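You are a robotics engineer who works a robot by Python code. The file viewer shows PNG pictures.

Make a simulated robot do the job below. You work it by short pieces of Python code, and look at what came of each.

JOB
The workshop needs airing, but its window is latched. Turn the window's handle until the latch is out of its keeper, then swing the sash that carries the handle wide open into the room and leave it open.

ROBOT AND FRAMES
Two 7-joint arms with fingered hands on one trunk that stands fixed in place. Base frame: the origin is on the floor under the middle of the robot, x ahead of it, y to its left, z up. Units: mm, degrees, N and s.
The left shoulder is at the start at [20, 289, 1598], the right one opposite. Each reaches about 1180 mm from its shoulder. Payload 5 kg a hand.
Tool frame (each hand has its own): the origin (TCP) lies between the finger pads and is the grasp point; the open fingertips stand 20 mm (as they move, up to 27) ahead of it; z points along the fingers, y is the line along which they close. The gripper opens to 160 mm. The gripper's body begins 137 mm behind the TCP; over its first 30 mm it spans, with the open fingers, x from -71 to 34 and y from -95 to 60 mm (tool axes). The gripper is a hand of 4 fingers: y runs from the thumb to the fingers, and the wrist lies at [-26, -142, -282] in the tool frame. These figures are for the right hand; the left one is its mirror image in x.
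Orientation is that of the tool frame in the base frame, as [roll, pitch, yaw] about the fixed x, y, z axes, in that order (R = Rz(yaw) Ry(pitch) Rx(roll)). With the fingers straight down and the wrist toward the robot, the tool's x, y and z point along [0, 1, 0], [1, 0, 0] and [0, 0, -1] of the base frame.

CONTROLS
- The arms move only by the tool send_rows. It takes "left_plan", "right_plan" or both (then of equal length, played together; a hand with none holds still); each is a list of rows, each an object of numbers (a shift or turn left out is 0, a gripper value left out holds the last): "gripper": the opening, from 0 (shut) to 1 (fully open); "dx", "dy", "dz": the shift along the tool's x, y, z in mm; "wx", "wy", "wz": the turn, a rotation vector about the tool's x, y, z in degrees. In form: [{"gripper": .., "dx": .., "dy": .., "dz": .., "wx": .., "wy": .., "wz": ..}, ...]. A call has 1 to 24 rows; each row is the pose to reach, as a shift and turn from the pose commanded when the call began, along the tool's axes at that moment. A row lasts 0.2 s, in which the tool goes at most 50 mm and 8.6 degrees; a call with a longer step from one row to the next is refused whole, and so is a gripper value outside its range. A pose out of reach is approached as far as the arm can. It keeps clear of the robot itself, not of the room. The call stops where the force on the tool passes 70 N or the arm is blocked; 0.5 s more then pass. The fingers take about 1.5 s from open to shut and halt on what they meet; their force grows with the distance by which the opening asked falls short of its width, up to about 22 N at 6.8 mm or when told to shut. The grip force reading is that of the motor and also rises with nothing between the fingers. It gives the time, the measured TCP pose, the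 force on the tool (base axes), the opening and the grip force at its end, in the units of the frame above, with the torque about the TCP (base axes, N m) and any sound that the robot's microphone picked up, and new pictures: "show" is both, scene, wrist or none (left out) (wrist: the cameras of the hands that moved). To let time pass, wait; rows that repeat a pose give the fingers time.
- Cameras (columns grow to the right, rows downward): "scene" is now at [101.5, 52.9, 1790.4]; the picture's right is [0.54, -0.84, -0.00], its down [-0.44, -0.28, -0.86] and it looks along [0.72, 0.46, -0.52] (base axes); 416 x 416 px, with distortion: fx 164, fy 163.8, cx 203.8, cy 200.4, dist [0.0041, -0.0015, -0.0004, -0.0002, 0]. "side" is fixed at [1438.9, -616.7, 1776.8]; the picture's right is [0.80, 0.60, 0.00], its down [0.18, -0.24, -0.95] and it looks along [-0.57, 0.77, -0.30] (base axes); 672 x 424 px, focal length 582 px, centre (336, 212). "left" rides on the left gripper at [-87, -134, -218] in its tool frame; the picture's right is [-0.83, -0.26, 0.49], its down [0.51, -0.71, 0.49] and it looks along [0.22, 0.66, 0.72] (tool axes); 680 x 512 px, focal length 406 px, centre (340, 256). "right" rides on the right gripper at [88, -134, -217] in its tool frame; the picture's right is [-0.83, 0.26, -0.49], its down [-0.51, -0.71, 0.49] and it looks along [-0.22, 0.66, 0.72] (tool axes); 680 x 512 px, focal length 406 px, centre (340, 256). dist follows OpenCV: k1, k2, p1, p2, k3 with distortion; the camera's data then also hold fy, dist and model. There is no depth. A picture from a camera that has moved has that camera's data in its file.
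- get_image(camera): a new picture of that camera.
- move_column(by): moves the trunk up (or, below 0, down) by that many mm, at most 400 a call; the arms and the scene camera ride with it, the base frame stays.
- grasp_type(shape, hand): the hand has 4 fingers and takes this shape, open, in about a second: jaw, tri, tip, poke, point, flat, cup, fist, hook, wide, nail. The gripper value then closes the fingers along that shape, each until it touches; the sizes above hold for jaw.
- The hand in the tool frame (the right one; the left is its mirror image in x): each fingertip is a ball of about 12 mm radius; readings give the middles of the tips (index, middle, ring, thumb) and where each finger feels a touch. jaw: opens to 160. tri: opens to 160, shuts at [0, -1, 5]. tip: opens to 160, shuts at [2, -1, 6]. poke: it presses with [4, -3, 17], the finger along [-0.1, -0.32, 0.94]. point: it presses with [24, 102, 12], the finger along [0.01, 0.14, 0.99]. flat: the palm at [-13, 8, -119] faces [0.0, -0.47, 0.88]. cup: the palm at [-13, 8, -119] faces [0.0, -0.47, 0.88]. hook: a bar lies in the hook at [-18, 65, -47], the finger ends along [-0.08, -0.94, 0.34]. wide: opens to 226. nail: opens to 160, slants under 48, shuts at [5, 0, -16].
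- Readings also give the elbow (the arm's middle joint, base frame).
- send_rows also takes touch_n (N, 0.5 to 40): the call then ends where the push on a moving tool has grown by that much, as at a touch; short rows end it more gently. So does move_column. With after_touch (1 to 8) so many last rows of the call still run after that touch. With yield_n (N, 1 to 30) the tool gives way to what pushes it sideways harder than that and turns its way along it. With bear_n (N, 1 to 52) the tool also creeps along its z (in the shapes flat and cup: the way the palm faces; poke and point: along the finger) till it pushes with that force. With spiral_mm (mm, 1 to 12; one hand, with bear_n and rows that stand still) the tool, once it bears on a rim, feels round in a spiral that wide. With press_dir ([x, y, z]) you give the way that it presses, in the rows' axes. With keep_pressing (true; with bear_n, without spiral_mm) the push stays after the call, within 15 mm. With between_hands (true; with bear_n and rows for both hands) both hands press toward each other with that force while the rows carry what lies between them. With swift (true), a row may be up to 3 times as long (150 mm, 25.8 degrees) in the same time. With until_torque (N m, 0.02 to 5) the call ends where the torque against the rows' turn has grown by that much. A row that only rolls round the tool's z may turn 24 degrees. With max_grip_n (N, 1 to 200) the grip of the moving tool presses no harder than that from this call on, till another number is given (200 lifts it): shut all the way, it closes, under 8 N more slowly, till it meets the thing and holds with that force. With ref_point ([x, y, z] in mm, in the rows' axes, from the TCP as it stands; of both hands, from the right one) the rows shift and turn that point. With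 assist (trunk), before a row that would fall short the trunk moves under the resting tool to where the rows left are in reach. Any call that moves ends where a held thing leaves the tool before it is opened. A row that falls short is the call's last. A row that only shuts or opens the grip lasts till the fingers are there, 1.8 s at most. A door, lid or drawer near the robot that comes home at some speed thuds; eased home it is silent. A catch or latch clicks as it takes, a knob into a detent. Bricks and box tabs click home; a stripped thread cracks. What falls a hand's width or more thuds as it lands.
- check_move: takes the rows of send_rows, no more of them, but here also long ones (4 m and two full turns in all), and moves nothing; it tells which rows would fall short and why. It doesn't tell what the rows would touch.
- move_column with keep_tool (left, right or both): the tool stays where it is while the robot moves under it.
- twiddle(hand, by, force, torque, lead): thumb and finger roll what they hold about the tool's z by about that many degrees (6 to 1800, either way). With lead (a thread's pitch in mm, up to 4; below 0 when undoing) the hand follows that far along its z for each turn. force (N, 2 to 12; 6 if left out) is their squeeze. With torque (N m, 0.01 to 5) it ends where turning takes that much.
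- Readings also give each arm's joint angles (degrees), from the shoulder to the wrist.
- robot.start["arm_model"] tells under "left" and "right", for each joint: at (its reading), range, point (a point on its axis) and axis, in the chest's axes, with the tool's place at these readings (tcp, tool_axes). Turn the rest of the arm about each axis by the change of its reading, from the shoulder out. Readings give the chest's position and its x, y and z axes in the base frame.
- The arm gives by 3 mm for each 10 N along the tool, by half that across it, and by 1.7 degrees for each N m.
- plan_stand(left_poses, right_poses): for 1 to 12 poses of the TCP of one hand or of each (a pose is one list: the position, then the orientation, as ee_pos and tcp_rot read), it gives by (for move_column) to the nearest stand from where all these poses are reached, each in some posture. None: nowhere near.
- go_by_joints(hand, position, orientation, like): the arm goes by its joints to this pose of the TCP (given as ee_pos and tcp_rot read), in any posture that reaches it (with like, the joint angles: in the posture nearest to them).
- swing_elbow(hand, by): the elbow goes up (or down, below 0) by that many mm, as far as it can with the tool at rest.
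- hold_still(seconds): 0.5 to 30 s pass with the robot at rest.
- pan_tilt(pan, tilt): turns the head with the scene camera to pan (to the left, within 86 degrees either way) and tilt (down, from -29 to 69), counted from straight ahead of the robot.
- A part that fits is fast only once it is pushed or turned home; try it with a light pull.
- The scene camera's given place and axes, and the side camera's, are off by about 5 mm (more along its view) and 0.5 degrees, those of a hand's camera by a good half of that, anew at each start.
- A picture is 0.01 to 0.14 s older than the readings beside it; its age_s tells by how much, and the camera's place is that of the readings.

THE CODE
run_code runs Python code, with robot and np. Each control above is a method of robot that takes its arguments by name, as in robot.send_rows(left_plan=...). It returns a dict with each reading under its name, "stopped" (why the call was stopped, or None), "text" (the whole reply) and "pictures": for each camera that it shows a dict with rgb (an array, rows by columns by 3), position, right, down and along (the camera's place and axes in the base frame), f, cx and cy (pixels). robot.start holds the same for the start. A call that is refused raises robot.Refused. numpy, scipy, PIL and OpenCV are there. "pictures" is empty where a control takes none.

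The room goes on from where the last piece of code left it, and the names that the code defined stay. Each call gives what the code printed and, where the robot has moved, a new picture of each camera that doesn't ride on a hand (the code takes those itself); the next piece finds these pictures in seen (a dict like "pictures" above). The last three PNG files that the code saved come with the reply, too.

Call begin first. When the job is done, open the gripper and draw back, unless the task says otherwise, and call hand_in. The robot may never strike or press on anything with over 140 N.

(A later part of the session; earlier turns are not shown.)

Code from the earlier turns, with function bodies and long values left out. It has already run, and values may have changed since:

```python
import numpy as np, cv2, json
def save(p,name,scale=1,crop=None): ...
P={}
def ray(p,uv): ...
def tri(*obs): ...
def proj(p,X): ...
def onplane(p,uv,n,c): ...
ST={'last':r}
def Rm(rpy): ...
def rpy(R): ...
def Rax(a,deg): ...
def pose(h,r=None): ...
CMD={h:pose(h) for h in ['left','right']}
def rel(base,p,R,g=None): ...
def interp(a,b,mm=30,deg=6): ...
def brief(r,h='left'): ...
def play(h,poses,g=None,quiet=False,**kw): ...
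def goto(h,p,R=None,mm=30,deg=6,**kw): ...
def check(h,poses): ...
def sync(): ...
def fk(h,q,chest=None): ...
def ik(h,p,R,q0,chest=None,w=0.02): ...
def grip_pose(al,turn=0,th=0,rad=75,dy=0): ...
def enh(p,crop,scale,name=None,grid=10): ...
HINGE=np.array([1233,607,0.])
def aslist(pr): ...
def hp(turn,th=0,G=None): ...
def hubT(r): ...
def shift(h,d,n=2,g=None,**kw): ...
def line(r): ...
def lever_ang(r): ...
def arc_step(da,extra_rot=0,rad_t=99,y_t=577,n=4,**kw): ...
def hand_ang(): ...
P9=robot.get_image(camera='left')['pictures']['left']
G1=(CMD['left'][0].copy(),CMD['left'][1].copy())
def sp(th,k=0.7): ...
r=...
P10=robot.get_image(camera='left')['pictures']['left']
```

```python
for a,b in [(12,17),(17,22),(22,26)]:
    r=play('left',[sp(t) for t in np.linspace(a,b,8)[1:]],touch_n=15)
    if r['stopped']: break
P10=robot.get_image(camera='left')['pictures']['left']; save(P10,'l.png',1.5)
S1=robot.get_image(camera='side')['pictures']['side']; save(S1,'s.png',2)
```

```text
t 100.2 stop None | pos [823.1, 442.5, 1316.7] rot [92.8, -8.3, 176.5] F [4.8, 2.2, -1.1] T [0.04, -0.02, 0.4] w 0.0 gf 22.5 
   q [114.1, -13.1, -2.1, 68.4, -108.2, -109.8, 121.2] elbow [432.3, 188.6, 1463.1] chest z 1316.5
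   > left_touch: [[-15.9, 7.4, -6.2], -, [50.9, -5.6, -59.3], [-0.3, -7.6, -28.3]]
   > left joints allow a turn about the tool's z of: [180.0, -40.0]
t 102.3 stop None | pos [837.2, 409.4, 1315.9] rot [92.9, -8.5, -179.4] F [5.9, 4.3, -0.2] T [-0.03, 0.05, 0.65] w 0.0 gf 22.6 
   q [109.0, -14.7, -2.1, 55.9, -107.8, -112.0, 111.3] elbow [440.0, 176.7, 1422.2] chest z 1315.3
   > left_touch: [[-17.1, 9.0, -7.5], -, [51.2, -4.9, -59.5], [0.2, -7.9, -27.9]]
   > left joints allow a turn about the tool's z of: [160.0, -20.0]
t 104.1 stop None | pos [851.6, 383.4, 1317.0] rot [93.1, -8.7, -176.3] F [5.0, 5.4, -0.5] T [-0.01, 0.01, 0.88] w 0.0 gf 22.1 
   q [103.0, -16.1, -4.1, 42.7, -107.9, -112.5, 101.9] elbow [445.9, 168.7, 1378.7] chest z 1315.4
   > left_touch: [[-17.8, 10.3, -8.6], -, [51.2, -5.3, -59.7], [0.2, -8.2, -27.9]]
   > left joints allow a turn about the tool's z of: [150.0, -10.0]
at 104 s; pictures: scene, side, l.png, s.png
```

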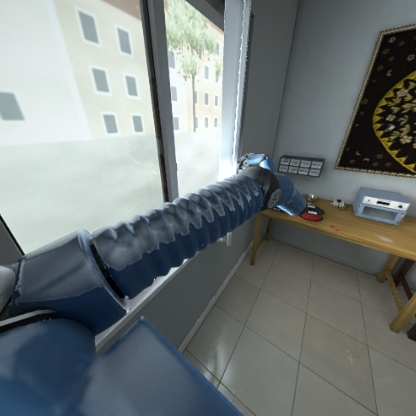

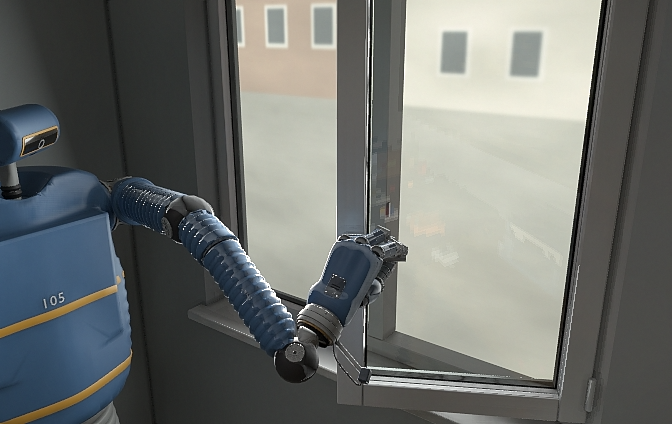

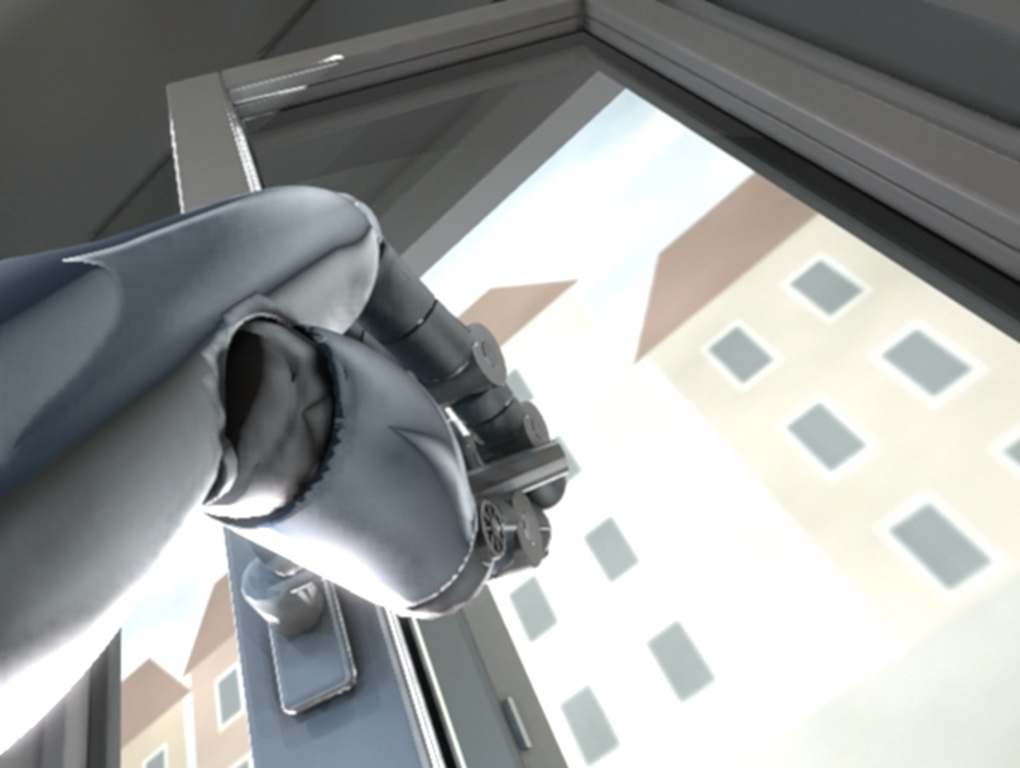

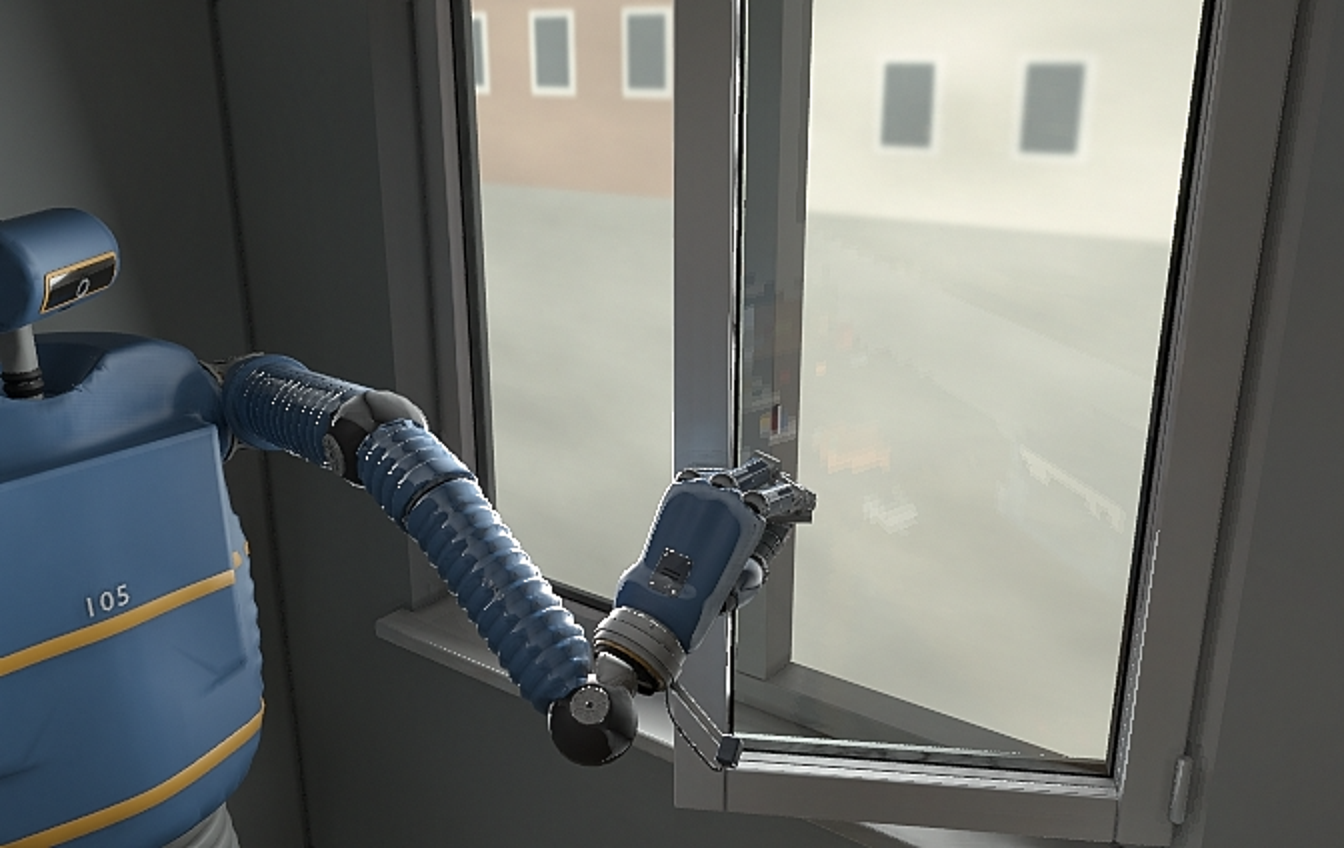

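```python
sync()
r=shift('left',[0,0,0],n=2,g=0.42); line(r); print(r['left_fingertips'],r.get('left_touch'))
r=shift('left',[0,0,0],n=2); line(r)
sync(); p0,R0=CMD['left']
W=[(p0+[0,-35,0],Rax([0,0,1],-7)@R0),(p0+[-20,-85,0],Rax([0,0,1],-22)@R0),(np.array([730,215,1317.]),Rax([0,0,1],-50)@R0)]
check('left',W)
r=goto('left',*W[0],mm=6,deg=2,touch_n=6)
if not r['stopped']: r=goto('left',*W[1],mm=8,deg=3,touch_n=6)
P10=robot.get_image(camera='left')['pictures']['left']; save(P10,'l.png',1.5)
```

```text
None [849.9, 385.4, 1316.6] [92.9, -8.9, -175.2] F [-0.4, 0.0, -0.4] T [-0.01, 0.02, 0.01] hubT 0.08 w 67.4 []
[[-16.0, 46.4, 6.5], [14.6, 46.1, 6.1], [44.9, -10.8, -85.6], [0.2, -47.6, 3.8]] None
None [849.9, 385.3, 1316.7] [92.9, -8.8, -175.3] F [0.1, -0.6, -0.2] T [-0.02, -0.03, 0.0] hubT 0.0 w 67.4 []
every row is in reach
left fingertips at the last pose, as now bent (base frame): [[747.0, 204.0, 1356.0], [726.0, 227.0, 1361.0], [631.0, 191.0, 1313.0], [722.0, 222.0, 1267.0]]
t 110.3 stop None | pos [851.7, 346.0, 1313.7] rot [92.6, -8.5, 175.7] F [-0.4, -0.3, 0.1] T [0.01, -0.01, 0.01] w 67.4 gf 0.1 
   q [108.2, -19.3, -2.4, 54.4, -107.2, -110.6, 111.3] elbow [433.2, 141.5, 1414.8] chest z 1313.1
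   > left joints allow a turn about the tool's z of: [160.0, -20.0]
t 113.1 stop None | pos [827.7, 295.7, 1313.4] rot [92.6, -8.5, 160.5] F [0.6, 0.0, -0.1] T [-0.02, 0.01, 0.06] w 67.4 gf 0.1 
   q [119.2, -22.8, 3.5, 77.4, -109.6, -108.0, 128.8] elbow [395.6, 115.8, 1487.6] chest z 1317.0
   > left joints allow a turn about the tool's z of: [200.0, -20.0]
at 113 s; pictures: scene, side, l.png
```

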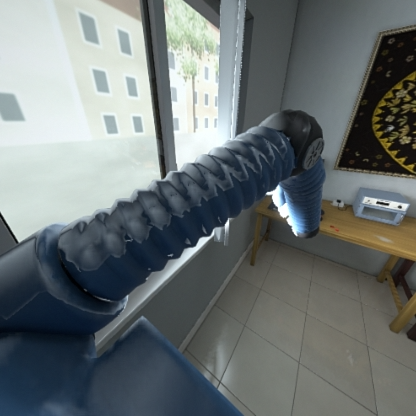

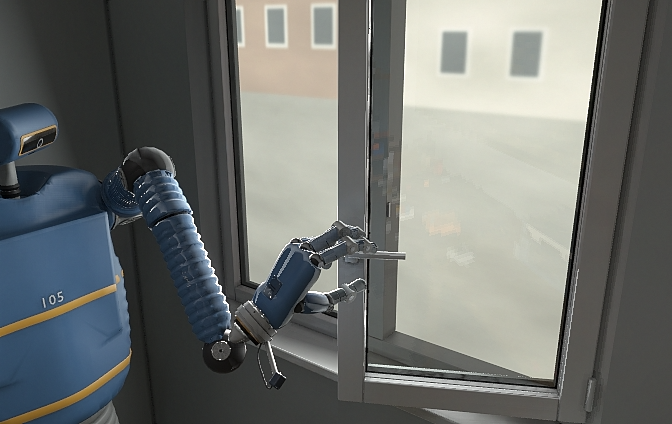

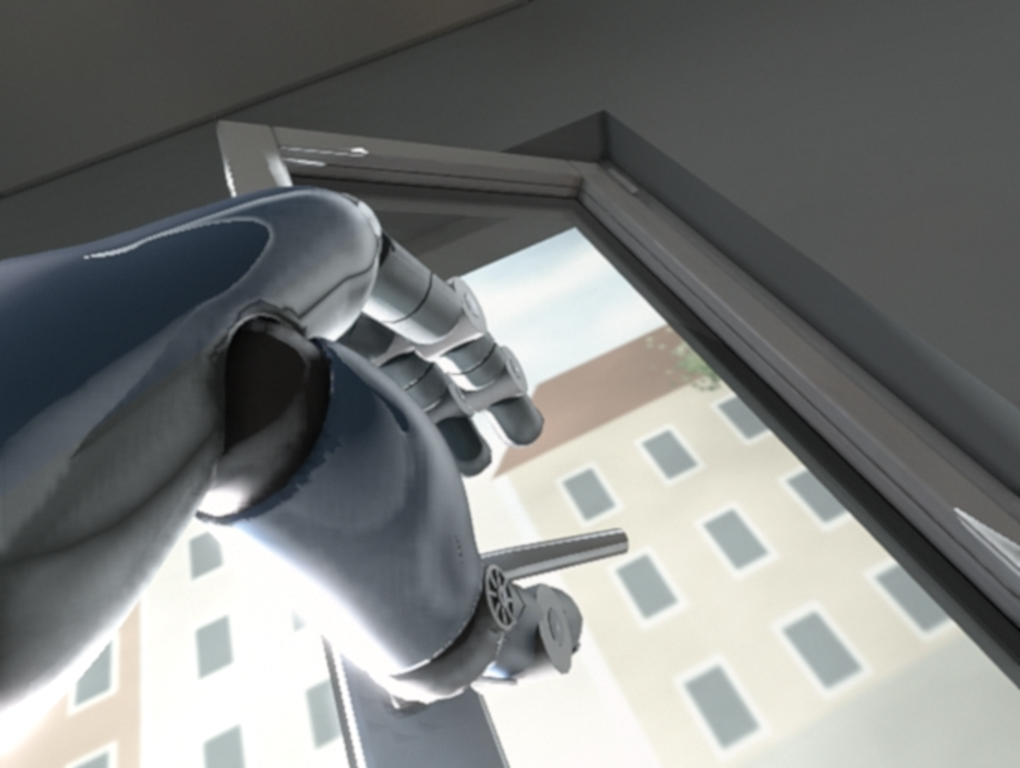

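```python
def fwdR(pitch,yaw):
    R=np.c_[[0,1,0],[0,0,1],[1,0,0]].astype(float)
    return Rax([0,0,1],yaw)@Rax([0,1,0],pitch)@R
sync()
W=[(np.array([750,230,1300.]),fwdR(20,45)),(np.array([620,260,1270.]),fwdR(50,15)),(np.array([570,380,1230.]),fwdR(55,0))]
check('left',W)
q=r['left_joint angles']; a=CMD['left']
for w in W:
    for p,R in interp(a,w,50,12):
        q,e,pts=ik('left',p,R,q); print(p,q,round(e,1),'elbow',pts[3],'wrist',pts[5],'cam',p+R@[-87,-134,-218])
    a=w
```

```text
left hand would fall short: row 3 (row 3: joint 4 at its end (1 is at the shoulder); short by 138.0 mm and 16.0 degrees; the last pose is in reach with the trunk moved by -100.0 mm; with assist the robot looks for a place from which the rows are in reach)
left fingertips at the last pose, as now bent (base frame): [[612.0, 365.0, 1252.0], [612.0, 396.0, 1252.0], [513.0, 426.0, 1294.0], [535.0, 381.0, 1200.0]]
[ 801.8  273.8 1308.9] [ 125.5  -21.    10.7   87.6 -111.1 -105.4  136.9] 0.0 elbow [ 374.5  115.2 1532. ] wrist [ 626.4   27.  1215.1] cam [ 756.    30.4 1200.7]
[ 775.9  251.9 1304.5] [ 132.4  -19.    17.    98.8 -112.6 -102.7  145.4] 0.0 elbow [ 348.9  126.1 1577.2] wrist [ 566.3   23.1 1239.9] cam [ 694.8    6.8 1224.6]
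[ 750.  230. 1300.] [ 138.1  -16.1   22.4  108.7 -115.2 -100.1  153. ] 0.0 elbow [ 325.1  144.4 1614.5] wrist [ 509.6   26.9 1262.6] cam [ 634.3   -8.8 1248.6]
[ 717.5  237.5 1292.5] [ 145.1  -10.2   25.1  120.8 -120.5  -93.7  154.9] 0.0 elbow [ 293.   187.4 1659.8] wrist [ 451.1   65.8 1296.7] cam [ 567.9   13.3 1271.8]
[ 685.  245. 1285.] [ 151.5   -3.1   25.9  130.8 -127.2  -86.3  155. ] 0.0 elbow [ 256.7  241.4 1696.2] wrist [ 401.8  110.2 1331. ] cam [ 507.5   41.5 1297.2]
[ 652.5  252.5 1277.5] [ 157.8    5.3   24.6  138.7 -134.6  -77.4  153. ] 0.0 elbow [ 214.3  307.1 1721.4] wrist [ 362.3  158.9 1364. ] cam [ 454.    75.1 1324. ]
[ 620.  260. 1270.] [ 166.7    8.4   18.4  142.  -140.1  -59.9  152. ] 11.4 elbow [ 150.4  335.3 1744.3] wrist [ 344.5  204.6 1402.5] cam [ 408.   113.1 1350.9]
[ 603.3  300.  1256.7] [ 168.    25.3   14.4  142.  -147.   -54.9  137.2] 31.4 elbow [ 134.3  464.  1712.5] wrist [ 350.1  272.4 1415.2] cam [ 381.8  172.4 1344.3]
[ 586.7  340.  1243.3] [ 168.    60.3   19.   142.  -144.8  -55.7  100.2] 37.7 elbow [  96.8  664.4 1540.8] wrist [ 342.4  355.6 1414.6] cam [ 357.5  232.4 1338. ]
[ 570.  380. 1230.] [ 160.8   91.3   34.1  142.  -135.9  -57.9   63.7] 29.9 elbow [  47.   730.1 1321.4] wrist [ 321.1  429.3 1398.9] cam [ 335.2  293.  1331.7]
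at 113 s; pictures: scene, side
```

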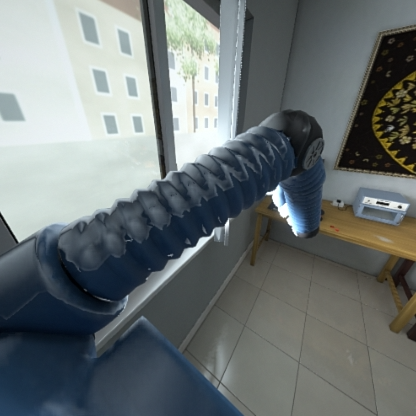

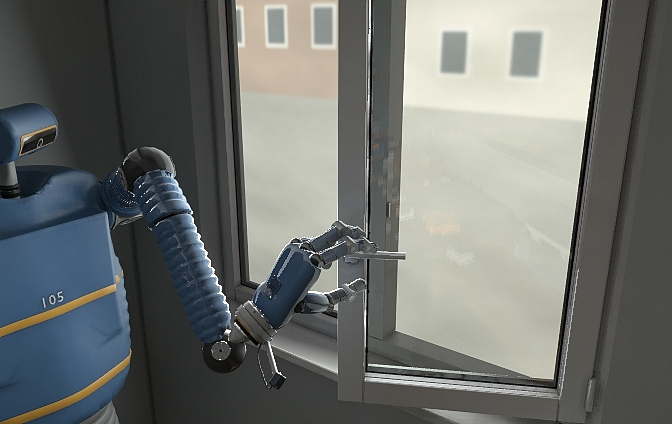

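```python
W0=(np.array([760,220,1270.]),fwdR(25,45))
check('left',[W0])
q=r['left_joint angles']; a=CMD['left']
for p,R in interp(a,W0,50,12): q,e,pts=ik('left',p,R,q)
print(q,e,pts[3])
for c in np.linspace(1317,1600,5): q,e,pts=ik('left',*W0,q,c)
print(q,e,pts[3])
a=W0
W=[(np.array([620,240,1170.]),fwdR(55,15)),(np.array([560,320,1130.]),fwdR(65,0)),(np.array([560,470,1130.]),fwdR(65,0))]
for w in W:
    for p,R in interp(a,w,60,12):
        q,e,pts=ik('left',p,R,q,1600); print(p,q,round(e,1),'elbow',pts[3],'wrist',pts[5],'cam',p+R@[-87,-134,-218])
    a=w
```

```text
every row is in reach
left fingertips at the last pose, as now bent (base frame): [[790.0, 227.0, 1310.0], [768.0, 249.0, 1310.0], [671.0, 194.0, 1297.0], [749.0, 209.0, 1226.0]]
[ 136.4  -15.4   23.8  106.4 -113.8  -97.1  151.5] 0.001969647419489229 [ 334.4  149.1 1606.6]
[ 101.6  -20.9   13.    88.8 -116.4 -104.7  165.2] 0.001556031773385112 [ 430.   115.4 1652.4]
[ 725.  225. 1245.] [ 104.9  -16.2   16.3  101.9 -124.3 -102.6  170. ] 0.0 elbow [ 437.6  147.8 1679.5] wrist [ 460.3   53.6 1276.7] cam [ 575.3   -0.  1246.6]
[ 690.  230. 1220.] [ 105.5   -7.4   20.1  112.7 -137.  -103.5  170. ] 0.0 elbow [ 451.3  212.5 1688.9] wrist [ 411.8   96.9 1293. ] cam [ 514.9   27.  1254.4]
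[ 655.  235. 1195.] [ 106.2   -0.9   19.6  121.3 -148.5 -100.8  170. ] 0.0 elbow [ 455.1  263.5 1695.8] wrist [ 373.1  144.  1307.7] cam [ 461.5   59.  1263.2]
[ 620.  240. 1170.] [ 107.     4.7   16.6  127.7 -160.4  -96.   170. ] 0.0 elbow [ 453.4  308.9 1701.9] wrist [ 344.3  193.5 1319.3] cam [ 415.7   95.2 1271.7]
[ 590.  280. 1150.] [ 109.8    3.6   11.3  131.  -162.   -89.3  170. ] 34.4 elbow [ 448.6  303.4 1722. ] wrist [ 333.5  224.6 1331.9] cam [ 378.3  163.7 1271.3]
[ 560.  320. 1130.] [ 111.1    1.1    6.9  133.  -162.   -83.4  170. ] 74.4 elbow [ 446.3  286.1 1731.9] wrist [ 324.8  244.2 1338. ] cam [ 346.4  233.  1270.9]
[ 560.  370. 1130.] [ 111.6    2.6    3.7  132.4 -162.   -81.8  170. ] 92.6 elbow [ 444.9  299.8 1735.1] wrist [ 331.6  269.5 1337.7] cam [ 346.4  283.  1270.9]
[ 560.  420. 1130.] [ 111.9    4.     0.4  131.3 -162.   -80.   170. ] 110.7 elbow [ 443.6  313.  1736.9] wrist [ 339.9  295.6 1336.2] cam [ 346.4  333.  1270.9]
[ 560.  470. 1130.] [ 112.     5.4   -2.9  129.7 -162.   -77.9  170. ] 128.4 elbow [ 442.4  325.8 1737.3] wrist [ 349.5  322.8 1333.5] cam [ 346.4  383.  1270.9]
at 113 s; pictures: scene, side
```

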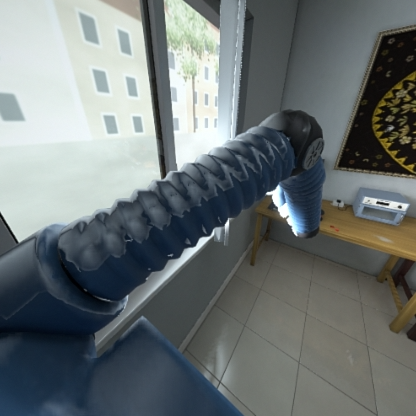

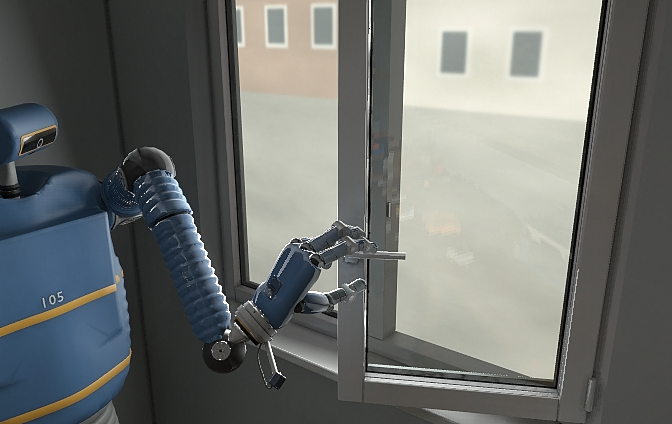

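```python
r=goto('left',*W0,mm=15,deg=4)
r=robot.move_column(by=250); ST['last']=r; sync(); brief(r)
qA=[118,-10,14,110,-110,-25,125]; qB=[118,-10,14,110,-20,35,25]
for qq in (qA,qB):
    p,R,pts=fk('left',qq); print(p,rpy(R),'z',R[:,2].round(2).tolist(),'y',R[:,1].round(2).tolist(),'elbow',pts[3],'wrist',pts[5])
A=fk('left',qA)[:2]
q=r['left_joint angles']
for p,R in interp(CMD['left'],A,60,12):
    q,e,pts=ik('left',p,R,q); print(p,q,round(e,1),'elbow',pts[3],'wrist',pts[5],'cam',p+R@[-87,-134,-218])
check('left',[A])
```

```text
t 115.5 stop None | pos [760.6, 221.3, 1270.6] rot [115.2, 0.1, 134.9] F [-0.3, -0.3, -0.4] T [0.02, 0.0, 0.04] w 67.4 gf 0.1 
   q [137.3, -13.9, 25.6, 108.2, -114.4, -99.1, 151.3] elbow [335.4, 168.3, 1607.3] chest z 1315.7
   > left joints allow a turn about the tool's z of: [140.0, -30.0]
t 119.2 stop None | pos [761.2, 220.9, 1520.7] rot [115.1, 0.0, 135.1] F [-0.3, 0.1, 1.1] T [0.01, -0.03, 0.05] w 67.4 gf 0.1 
   q [137.4, -13.6, 25.9, 108.4, -114.5, -99.5, 151.0] elbow [335.7, 169.2, 1860.1] chest z 1562.1
[ 546.1  155.5 1029.3] [-163.1  -10.7   94.2] z [-0.3, 0.16, -0.94] y [0.95, 0.12, -0.28] elbow [ 420.9  193.8 1740.9] wrist [ 494.1  119.6 1339.9]
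[ 612.2  -44.8 1096. ] [176.4  21.4  73.6] z [-0.04, -0.37, -0.93] y [0.96, -0.26, 0.06] elbow [ 420.9  193.8 1740.9] wrist [ 494.1  119.5 1339.9]
[ 739.7  214.4 1471.6] [ 136.4  -11.3   27.5  111.4 -115.   -94.6  149.3] 0.0 elbow [ 340.   176.  1858.4] wrist [ 490.7   21.1 1505. ] cam [ 609.   -22.2 1470.7]
[ 718.2  207.8 1422.4] [ 135.9   -9.    29.4  115.1 -115.2  -90.4  148. ] 0.0 elbow [ 344.7  192.2 1858.5] wrist [ 468.3   28.4 1498.7] cam [ 578.8  -22.  1450.8]
[ 696.7  201.3 1373.3] [ 134.8   -6.7   30.7  118.  -115.7  -85.7  146.2] 0.0 elbow [ 352.4  209.7 1854.6] wrist [ 452.4   37.5 1491.3] cam [ 553.   -20.1 1431.5]
[ 675.2  194.7 1324.1] [ 133.    -4.3   31.4  119.9 -116.4  -80.7  143.9] 0.0 elbow [ 362.5  228.1 1846.5] wrist [ 442.7   48.1 1482. ] cam [ 531.7  -16.8 1412. ]
[ 653.7  188.2 1275. ] [ 130.8   -1.8   31.6  120.9 -117.2  -75.3  141. ] 0.0 elbow [ 374.8  246.8 1833.9] wrist [ 439.2   59.8 1469.9] cam [ 514.8  -12.2 1391.7]
[ 632.1  181.7 1225.9] [ 128.     0.5   31.4  121.  -118.   -69.5  137.5] 0.0 elbow [ 388.4  265.4 1816.6] wrist [ 441.3   72.2 1454. ] cam [ 502.4   -6.7 1369.9]
[ 610.6  175.1 1176.7] [ 124.6    2.7   30.8  120.  -118.4  -63.4  133.2] 0.0 elbow [ 402.8  283.  1794.6] wrist [ 448.6   84.7 1433.7] cam [ 494.1   -0.4 1346. ]
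[ 589.1  168.6 1127.6] [ 120.7    4.6   30.   117.9 -117.9  -56.9  127.9] 0.0 elbow [ 417.2  298.6 1767.7] wrist [ 460.3   97.1 1408.2] cam [ 489.8    6.2 1319.4]
[ 567.6  162.1 1078.5] [ 116.3    6.1   29.2  114.6 -116.1  -50.2  121.3] 0.0 elbow [ 431.1  310.8 1736.1] wrist [ 475.8  108.9 1377.1] cam [ 488.9   12.9 1289.7]
[ 546.1  155.5 1029.3] [ 111.4    7.1   28.3  110.  -112.   -43.5  112.5] 0.0 elbow [ 443.8  319.3 1699.4] wrist [ 494.   119.6 1339.9] cam [ 491.    19.5 1256.3]
every row is in reach
left fingertips at the last pose, as now bent (base frame): [[589.0, 147.0, 1007.0], [587.0, 177.0, 1013.0], [558.0, 185.0, 1121.0], [500.0, 151.0, 1039.0]]
at 119 s; pictures: scene, side
```

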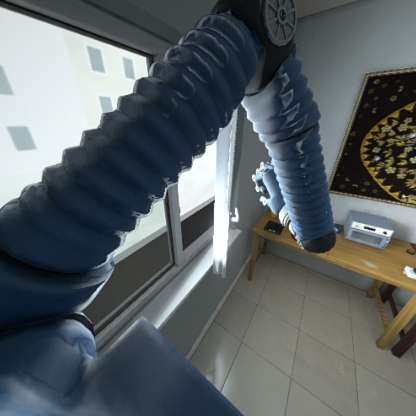

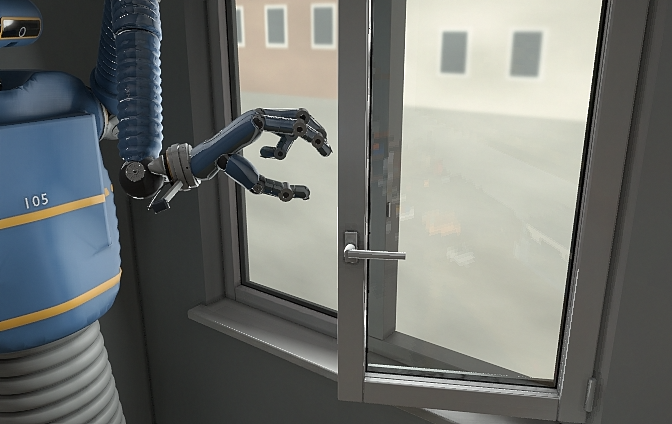

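```python
path=interp(CMD['left'],A,25,5)
r=play('left',path[:len(path)//2])
r=play('left',path[len(path)//2:])
```

```text
t 121.9 stop None | pos [653.7, 188.9, 1275.2] rot [154.4, -13.1, 117.0] F [0.2, 1.0, -0.3] T [-0.03, 0.07, 0.04] w 67.4 gf 0.1 
   q [131.4, -2.5, 32.2, 122.4, -116.8, -76.4, 142.3] elbow [370.8, 250.9, 1838.1] chest z 1565.4
   > left joints allow a turn about the tool's z of: [180.0, -70.0]
t 124.7 stop None | pos [544.5, 155.9, 1030.2] rot [-163.0, -11.0, 93.9] F [0.7, 0.0, 1.1] T [-0.03, -0.05, 0.0] w 67.4 gf 0.0 
   q [112.0, 6.4, 28.2, 111.6, -113.0, -44.1, 114.4] elbow [442.7, 322.4, 1703.8] chest z 1565.7
   > left joints allow a turn about the tool's z of: [200.0, -150.0]
at 125 s; pictures: scene, side
```

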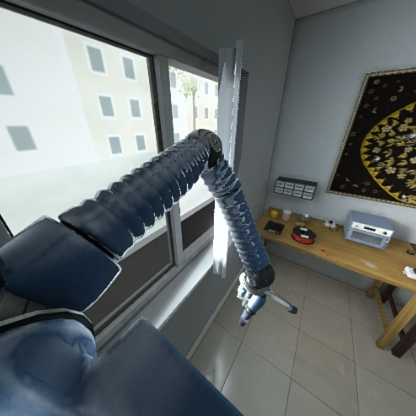

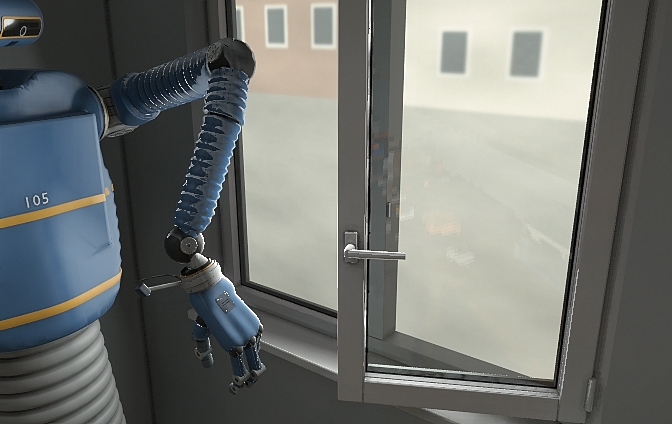

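```python
q0=np.array(r['left_joint angles']); qB=np.array([112,-4,12,116,-12,42,15.])
ok=True
for t in np.linspace(0,1,7):
    p,R,pts=fk('left',q0+(qB-q0)*t); tip=p+R@[0,50,20]
    print(p,'elbow',pts[3],'wrist',pts[5],'tip',tip,'cam',p+R@[-87,-134,-218],'dist to sash edge',round(float(np.hypot(*(tip[:2]-[735,335])))))
    ok&=np.hypot(*(tip[:2]-[735,335]))>180
B=fk('left',qB)[:2]; print(B[0],rpy(B[1]),ok)
if ok:
    r=robot.go_by_joints(hand='left',position=[float(x) for x in B[0]],orientation=[float(x) for x in rpy(B[1])],like=[float(x) for x in qB]); ST['last']=r; sync(); brief(r)
```

```text
[ 537.3  154.5 1035.3] elbow [ 443.5  315.1 1707.2] wrist [ 483.6  117.1 1345.5] tip [ 579.   163.8 1002.5] cam [ 480.3   17.5 1261.2] dist to sash edge 232
[ 447.6  123.8 1018.2] elbow [ 444.4  303.  1706.7] wrist [ 475.7  125.  1333.9] tip [479.6 125.7 974.9] cam [ 444.5   17.6 1266.7] dist to sash edge 330
[ 395.1   77.1 1020.3] elbow [ 445.   291.  1706.1] wrist [ 468.1  133.8 1323.5] tip [420.6  69.6 973.5] cam [ 424.9   17.8 1282.3] dist to sash edge 411
[ 387.1   28.9 1028.2] elbow [ 445.3  279.  1705.6] wrist [ 460.9  143.3 1314.4] tip [412.5  12.6 983.6] cam [ 418.1   21.3 1296.6] dist to sash edge 456
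[ 421.3   -3.7 1033.3] elbow [ 445.2  267.  1704.9] wrist [ 454.2  153.4 1306.6] tip [452.7 -24.8 994.9] cam [ 418.2   28.1 1301.7] dist to sash edge 457
[ 487.2   -4.5 1034.6] elbow [ 444.8  255.1 1704.2] wrist [ 447.9  164.1 1300. ] tip [ 527.7  -24.5 1005.2] cam [ 422.4   36.4 1293.8] dist to sash edge 415
[ 567.3   37.5 1038.2] elbow [ 444.2  243.1 1703.5] wrist [ 442.2  175.2 1294.8] tip [ 615.9   23.8 1019.6] cam [ 432.4   47.2 1272.2] dist to sash edge 333
[ 567.3   37.5 1038.2] [179.8  19.4  81.7] True
t 128.8 stop None | pos [566.9, 37.6, 1038.8] rot [-180.0, 19.3, 81.6] F [-0.4, 0.3, 0.9] T [0.01, -0.04, -0.01] w 67.9 gf 0.1 
   q [112.9, -4.0, 12.5, 117.8, -11.0, 42.9, 14.0] elbow [444.7, 249.1, 1707.9] chest z 1563.7
at 129 s; pictures: scene, side
```

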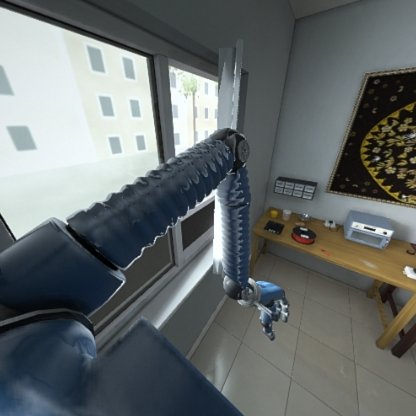

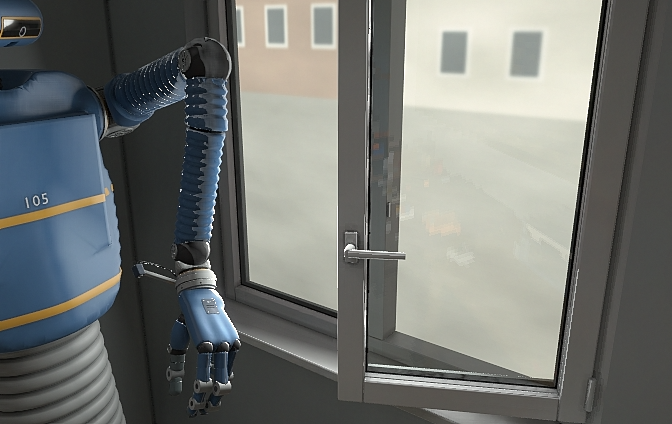

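```python
r=robot.grasp_type(shape='point',hand='left'); ST['last']=r; print(r['left_fingertips'])
W=[(np.array([550,200,1090.]),fwdR(68,0)),(np.array([545,330,1110.]),fwdR(68,0)),(np.array([560,470,1110.]),fwdR(68,-5))]
q=r['left_joint angles']; a=CMD['left']
for w in W:
    for p,R in interp(a,w,70,15):
        q,e,pts=ik('left',p,R,q); print(p,q,round(e,1),'elbow',pts[3],'wrist',pts[5],'tip',p+R@[-24,102,12])
    a=w
check('left',W)
r=goto('left',*W[0],mm=20,deg=4)
Q1=robot.get_image(camera='left')['pictures']['left']; save(Q1,'l1.png',1.5)
r=goto('left',*W[1],mm=20,deg=4)
Q2=robot.get_image(camera='left')['pictures']['left']; save(Q2,'l2.png',1.5)
```

```text
[[-24.3, 106.2, -1.6], [17.2, -13.0, -83.8], [44.9, -14.8, -91.3], [-30.6, 52.4, -42.0]]
[ 561.3   91.7 1055.9] [114.3  -7.4   8.6 123.9  -3.7  54.7  10.5] 0.0 elbow [ 435.6  219.3 1717.2] wrist [ 394.9  193.4 1305.7] tip [ 660.7   57.2 1061.9]
[ 555.6  145.9 1072.9] [113.8 -10.1   5.8 129.9   3.3  68.2   7.7] 0.0 elbow [ 434.2  200.1 1711.9] wrist [ 350.9  210.1 1306.2] tip [ 655.8  117.1 1089.2]
[ 550.  200. 1090.] [111.  -11.7   3.2 133.9   9.7  81.6   6.1] 0.0 elbow [ 438.7  189.2 1690.7] wrist [ 312.3  226.3 1297.9] tip [ 649.1  176.  1117.1]
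[ 547.5  265.  1100. ] [111.2  -6.9  -4.8 135.7   0.3  83.1   8.6] 0.0 elbow [ 444.6  231.  1695. ] wrist [ 309.8  291.3 1307.9] tip [ 646.6  241.  1127.1]
[ 545.  330. 1110.] [111.6  -2.  -13.2 136.   -9.4  84.   10.9] 0.0 elbow [ 446.3  273.7 1699.4] wrist [ 307.3  356.3 1317.9] tip [ 644.1  306.  1137.1]
[ 550.   376.7 1110. ] [110.9   1.5 -19.8 133.3 -18.   83.8  12.8] 0.0 elbow [ 446.9  305.2 1695.8] wrist [ 313.2  409.9 1317.9] tip [ 648.3  349.8 1137.1]
[ 555.   423.3 1110. ] [110.2   4.9 -25.7 129.6 -25.8  83.5  15.1] 0.0 elbow [ 445.6  335.3 1691.1] wrist [ 319.2  463.5 1317.9] tip [ 652.5  393.6 1137.1]
[ 560.  470. 1110.] [109.4   8.3 -30.8 125.  -32.8  83.3  17.8] 0.0 elbow [ 442.9  364.2 1684.7] wrist [ 325.5  517.  1317.9] tip [ 656.6  437.5 1137.1]
every row is in reach
left fingertips at the last pose, as now bent (base frame): [[654.0, 438.0, 1151.0], [517.0, 491.0, 1180.0], [515.0, 519.0, 1187.0], [588.0, 437.0, 1167.0]]
t 133.0 stop None | pos [548.3, 199.6, 1089.3] rot [157.9, 0.0, 90.3] F [-0.6, 0.0, -1.1] T [-0.01, -0.01, 0.03] w 0.1 gf 0.0 
   q [110.4, -9.1, 5.3, 135.0, 10.1, 84.2, 3.0] elbow [443.7, 216.2, 1689.9] chest z 1565.2
   > left joints allow a turn about the tool's z of: [190.0, -270.0]
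t 134.9 stop None | pos [543.5, 329.6, 1109.5] rot [158.0, 0.1, 90.3] F [0.0, 0.3, 0.0] T [-0.01, 0.02, 0.04] w 0.1 gf 0.0 
   q [111.9, 0.7, -11.3, 137.3, -9.3, 85.4, 7.4] elbow [446.2, 303.9, 1704.7] chest z 1566.0
   > left joints allow a turn about the tool's z of: [210.0, -350.0]
at 135 s; pictures: scene, side, l1.png, l2.png
```

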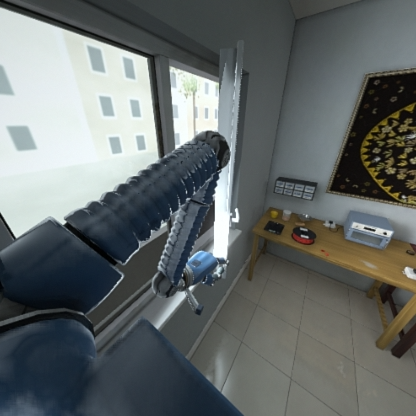

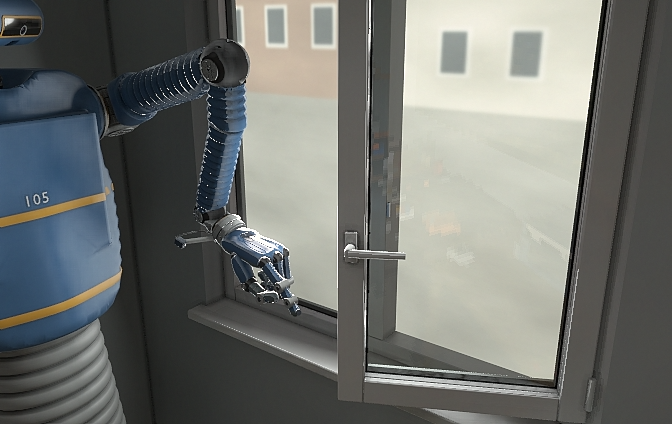

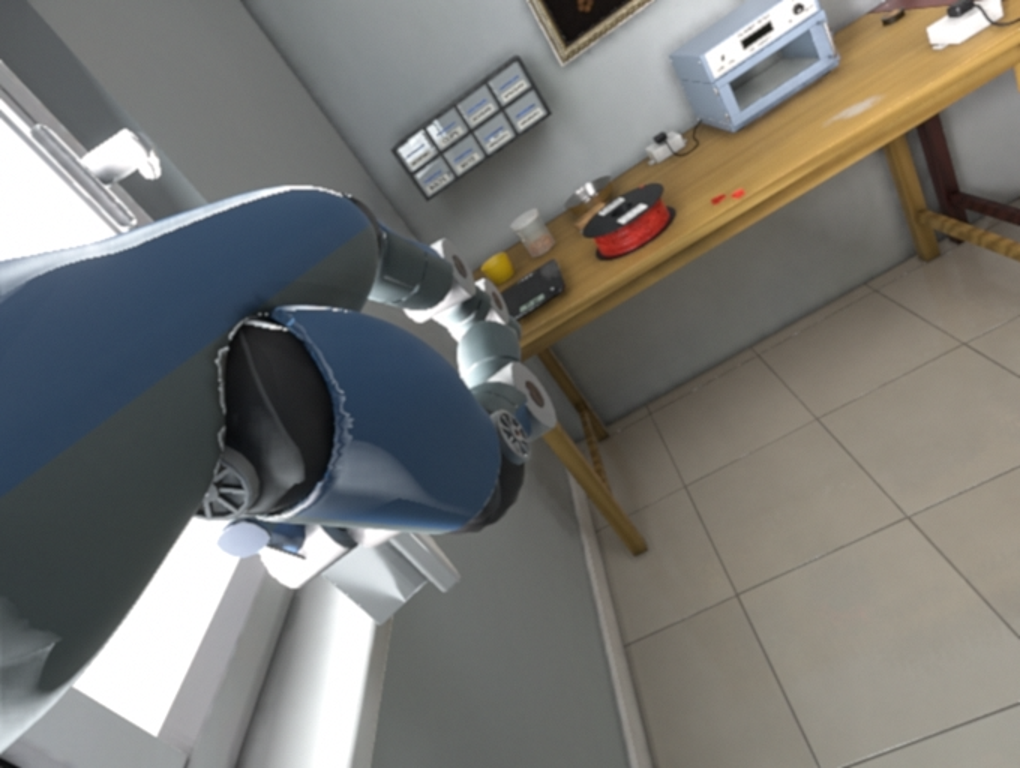

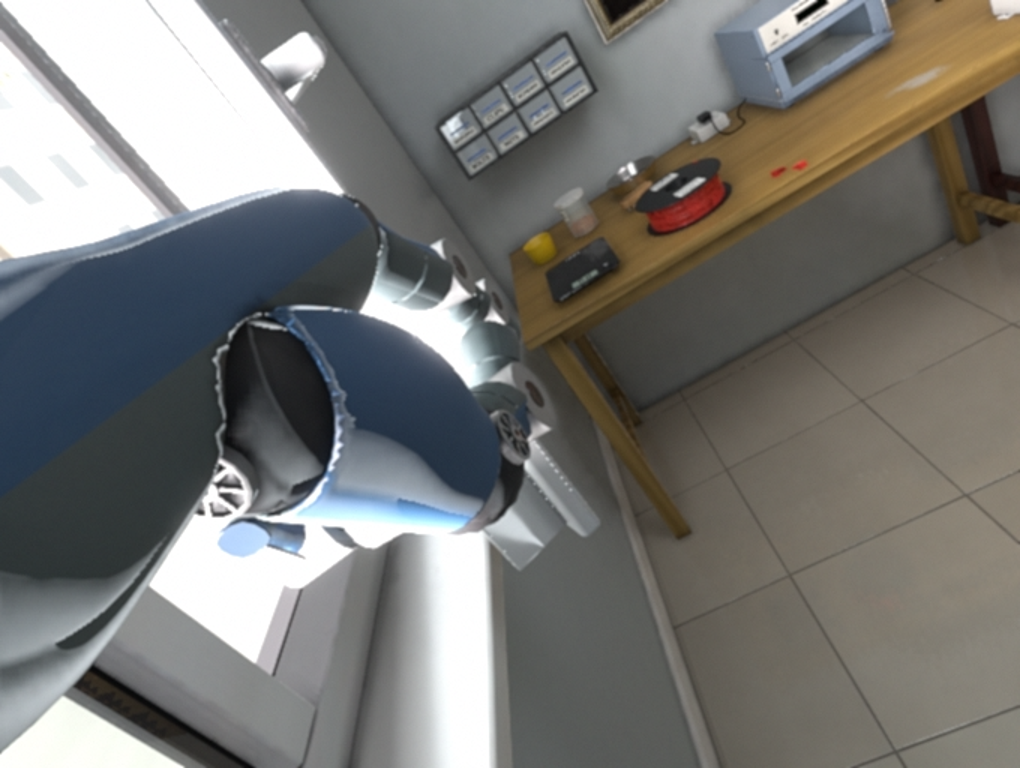

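```python
def t15(a,b): return tri((Q1,np.array(a)/1.5-.17),(Q2,np.array(b)/1.5-.17))
c1=t15((460,578),(599,524));c2=t15((444,592),(584,537));c3=t15((379,625),(520,570))
print(c1,c2,c3)
def sash_ang(X,loc):
    d=np.array(X)[:2]-HINGE[:2]; return np.degrees(np.arctan2(-d[1],-d[0])-np.arctan2(-loc[1],-loc[0])),np.linalg.norm(d)
print(sash_ang(c1[0],(-568,6)))
th0=sash_ang(c1[0],(-568,6))[0]
for c in (c1,c2,c3): print('local',Rax([0,0,1],-th0)@(c[0]-HINGE))
S2=robot.get_image(camera='side')['pictures']['side']
print('side',onplane(S2,(338,401),[0,0,1],c1[0][2]),'closed',onplane(P['side'],(376,348),[0,0,1],c1[0][2]),'hinge-side corner',onplane(S2,(586,423),[0,0,1],c1[0][2]))
```

```text
(array([732.3, 352.1, 917.8]), [1.1, 1.1]) (array([722.7, 366.7, 920.9]), [0.8, 0.8]) (array([704.2, 421.1, 937.6]), [0.9, 0.9])
(np.float64(27.585280082236572), np.float64(561.8491790507485))
local [-561.8    5.9  917.8]
local [-563.6   23.3  920.9]
local [-554.8   80.1  937.6]
side [722.2 357.5 917.8] closed [662.6 619.5 917.8] hinge-side corner [1226.8  628.9  917.8]
at 135 s; pictures: none, as the robot has not moved
```

```python
TIP=np.array([-24.3,106.2,-1.6])
def push_pose(th,off=0,z=1340,locx=-524):
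    k=np.clip((th-27.6)/(88-27.6),0,1)
    R=fwdR(68-25*k,0-10*k)
    ball=HINGE+Rax([0,0,1],th)@np.array([locx,92+off,0])+[0,0,z]
    return ball-R@TIP,R
pre=push_pose(27.6,off=30)
W=[(np.array([550,pre[0][1],pre[0][2]]),pre[1]),pre]+[push_pose(t) for t in (27.6,35,42,50,58,66,74,81,88,92)]
q=r['left_joint angles']; a=CMD['left']
for w in W:
    for p,R in interp(a,w,70,15): q,e,pts=ik('left',p,R,q)
    print(p,q,round(e,1),'elbow',pts[3],'wrist',pts[5],'tip',p+R@TIP)
    a=w
check('left',W)
```

```text
[ 550.   496.6 1298.7] [138.3   5.5 -40.5 136.4 -44.8  68.1  24.2] 0.0 elbow [ 331.2  347.8 1881.6] wrist [ 312.3  523.  1506.7] tip [ 647.9  472.3 1340. ]
[ 614.2  496.6 1298.7] [136.6   3.8 -36.6 128.6 -42.5  61.8  29. ] 0.0 elbow [ 342.4  332.3 1872.9] wrist [ 376.5  523.  1506.7] tip [ 712.1  472.3 1340. ]
[ 628.1  470.1 1298.7] [136.6   0.9 -33.7 129.  -39.   60.3  29.3] 0.0 elbow [ 344.9  308.5 1873.1] wrist [ 390.4  496.4 1506.7] tip [ 726.   445.8 1340. ]
[ 656.   408.1 1293.6] [134.6  -4.3 -27.4 129.8 -29.6  62.6  27.1] 0.0 elbow [ 356.6  264.9 1860.5] wrist [ 408.2  439.8 1488.5] tip [ 751.   381.8 1340. ]
[ 690.1  352.9 1288.8] [132.6  -8.9 -21.9 128.  -21.4  63.3  26. ] 0.0 elbow [ 365.   225.9 1845.2] wrist [ 433.4  390.  1470.9] tip [ 782.   324.7 1340. ]
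[ 737.5  294.8 1283.5] [130.  -13.4 -16.9 122.9 -13.6  62.5  25.1] 0.0 elbow [ 373.1  188.5 1823.8] wrist [ 471.7  338.5 1450.4] tip [ 825.7  264.7 1340. ]
[ 793.2  243.2 1278.4] [126.6 -16.7 -13.9 115.1  -7.7  60.3  24. ] 0.0 elbow [ 382.7  162.  1797.8] wrist [ 519.3  293.8 1429.6] tip [ 877.3  211.4 1340. ]
[ 856.2  199.  1273.5] [122.1 -18.5 -12.7 104.7  -3.6  57.1  22.7] 0.0 elbow [ 396.2  147.8 1765.7] wrist [ 575.3  256.9 1408.4] tip [ 935.8  165.7 1340. ]
[ 925.2  163.3 1268.8] [116.1 -18.8 -13.   91.7  -1.1  53.   21. ] 0.0 elbow [ 414.1  146.3 1725.4] wrist [ 638.5  228.6 1387. ] tip [1000.1  128.7 1340. ]
[ 989.6  139.4 1264.9] [109.6 -17.6 -14.   77.6  -0.1  48.4  19.6] 0.0 elbow [ 432.2  155.9 1680.4] wrist [ 698.8  211.3 1368.2] tip [1060.2  103.8 1340. ]
[1056.8  122.8 1261.2] [101.2 -15.  -15.2  59.5  -0.4  41.9  18.4] 0.0 elbow [ 449.7  176.5 1619.5] wrist [ 762.7  201.5 1349.2] tip [1122.8   86.5 1340. ]
[1093.4  116.4 1261.2] [ 96.  -13.1 -15.8  46.8  -0.8  34.5  18. ] 0.0 elbow [ 455.8  190.7 1580.9] wrist [ 799.2  195.  1349.2] tip [1159.3   80.1 1340. ]
every row is in reach
left fingertips at the last pose, as now bent (base frame): [[1156.0, 84.0, 1336.0], [1023.0, 148.0, 1315.0], [1019.0, 177.0, 1319.0], [1090.0, 90.0, 1326.0]]
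at 135 s; pictures: scene, side
```

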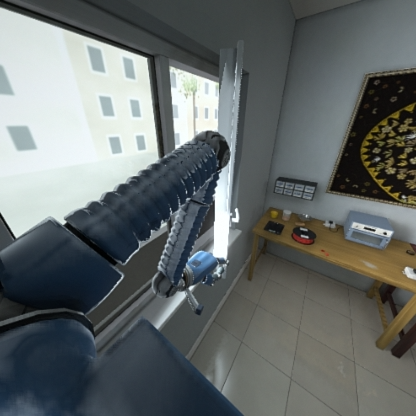

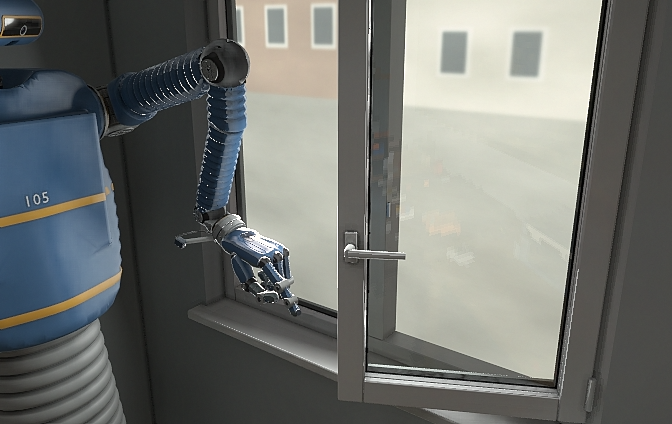

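```python
ZP=1220
pre=push_pose(27.6,off=28,z=ZP)
for w in [(np.array([560,410,1150.]),pre[1]),(np.array([570,475,pre[0][2]]),pre[1]),pre]:
    r=goto('left',*w,mm=12,touch_n=6)
    if r['stopped'] or r['left_elbow'][1]>440: break
Q3=robot.get_image(camera='left')['pictures']['left']; save(Q3,'l.png',1.5)
p,R=pose('left'); print('tip',p+R@np.array(r['left_fingertips'][0]))
save(robot.get_image(camera='scene')['pictures']['scene'],'sc.png',5,(130,130,290,290))
```

```text
t 139.0 stop None | pos [559.3, 411.1, 1149.3] rot [158.0, 0.1, 90.3] F [-0.9, 0.1, 0.2] T [-0.02, -0.04, -0.01] w 0.1 gf 0.0 
   q [117.9, 5.4, -22.5, 135.8, -21.9, 80.6, 11.8] elbow [429.9, 345.5, 1746.9] chest z 1565.9
   > left joints allow a turn about the tool's z of: [220.0, -360.0]
t 142.3 stop None | pos [569.4, 474.0, 1177.6] rot [158.0, 0.1, 90.3] F [-0.4, -0.4, -0.2] T [0.02, 0.02, -0.02] w 0.1 gf 0.1 
   q [122.1, 9.3, -30.6, 132.6, -31.9, 76.6, 15.8] elbow [405.5, 379.8, 1773.5] chest z 1566.1
   > left joints allow a turn about the tool's z of: [240.0, -360.0]
t 144.8 stop None | pos [615.6, 494.2, 1176.5] rot [158.1, 0.0, 90.2] F [-0.2, 0.1, -0.2] T [-0.03, 0.0, -0.02] w 0.1 gf 0.0 
   q [122.1, 9.1, -30.5, 125.7, -32.8, 70.7, 19.7] elbow [407.8, 375.2, 1777.5] chest z 1566.1
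   > left joints allow a turn about the tool's z of: [250.0, -90.0]
tip [ 708.2  471.8 1213.1]
at 145 s; pictures: scene, side, l.png, sc.png
```

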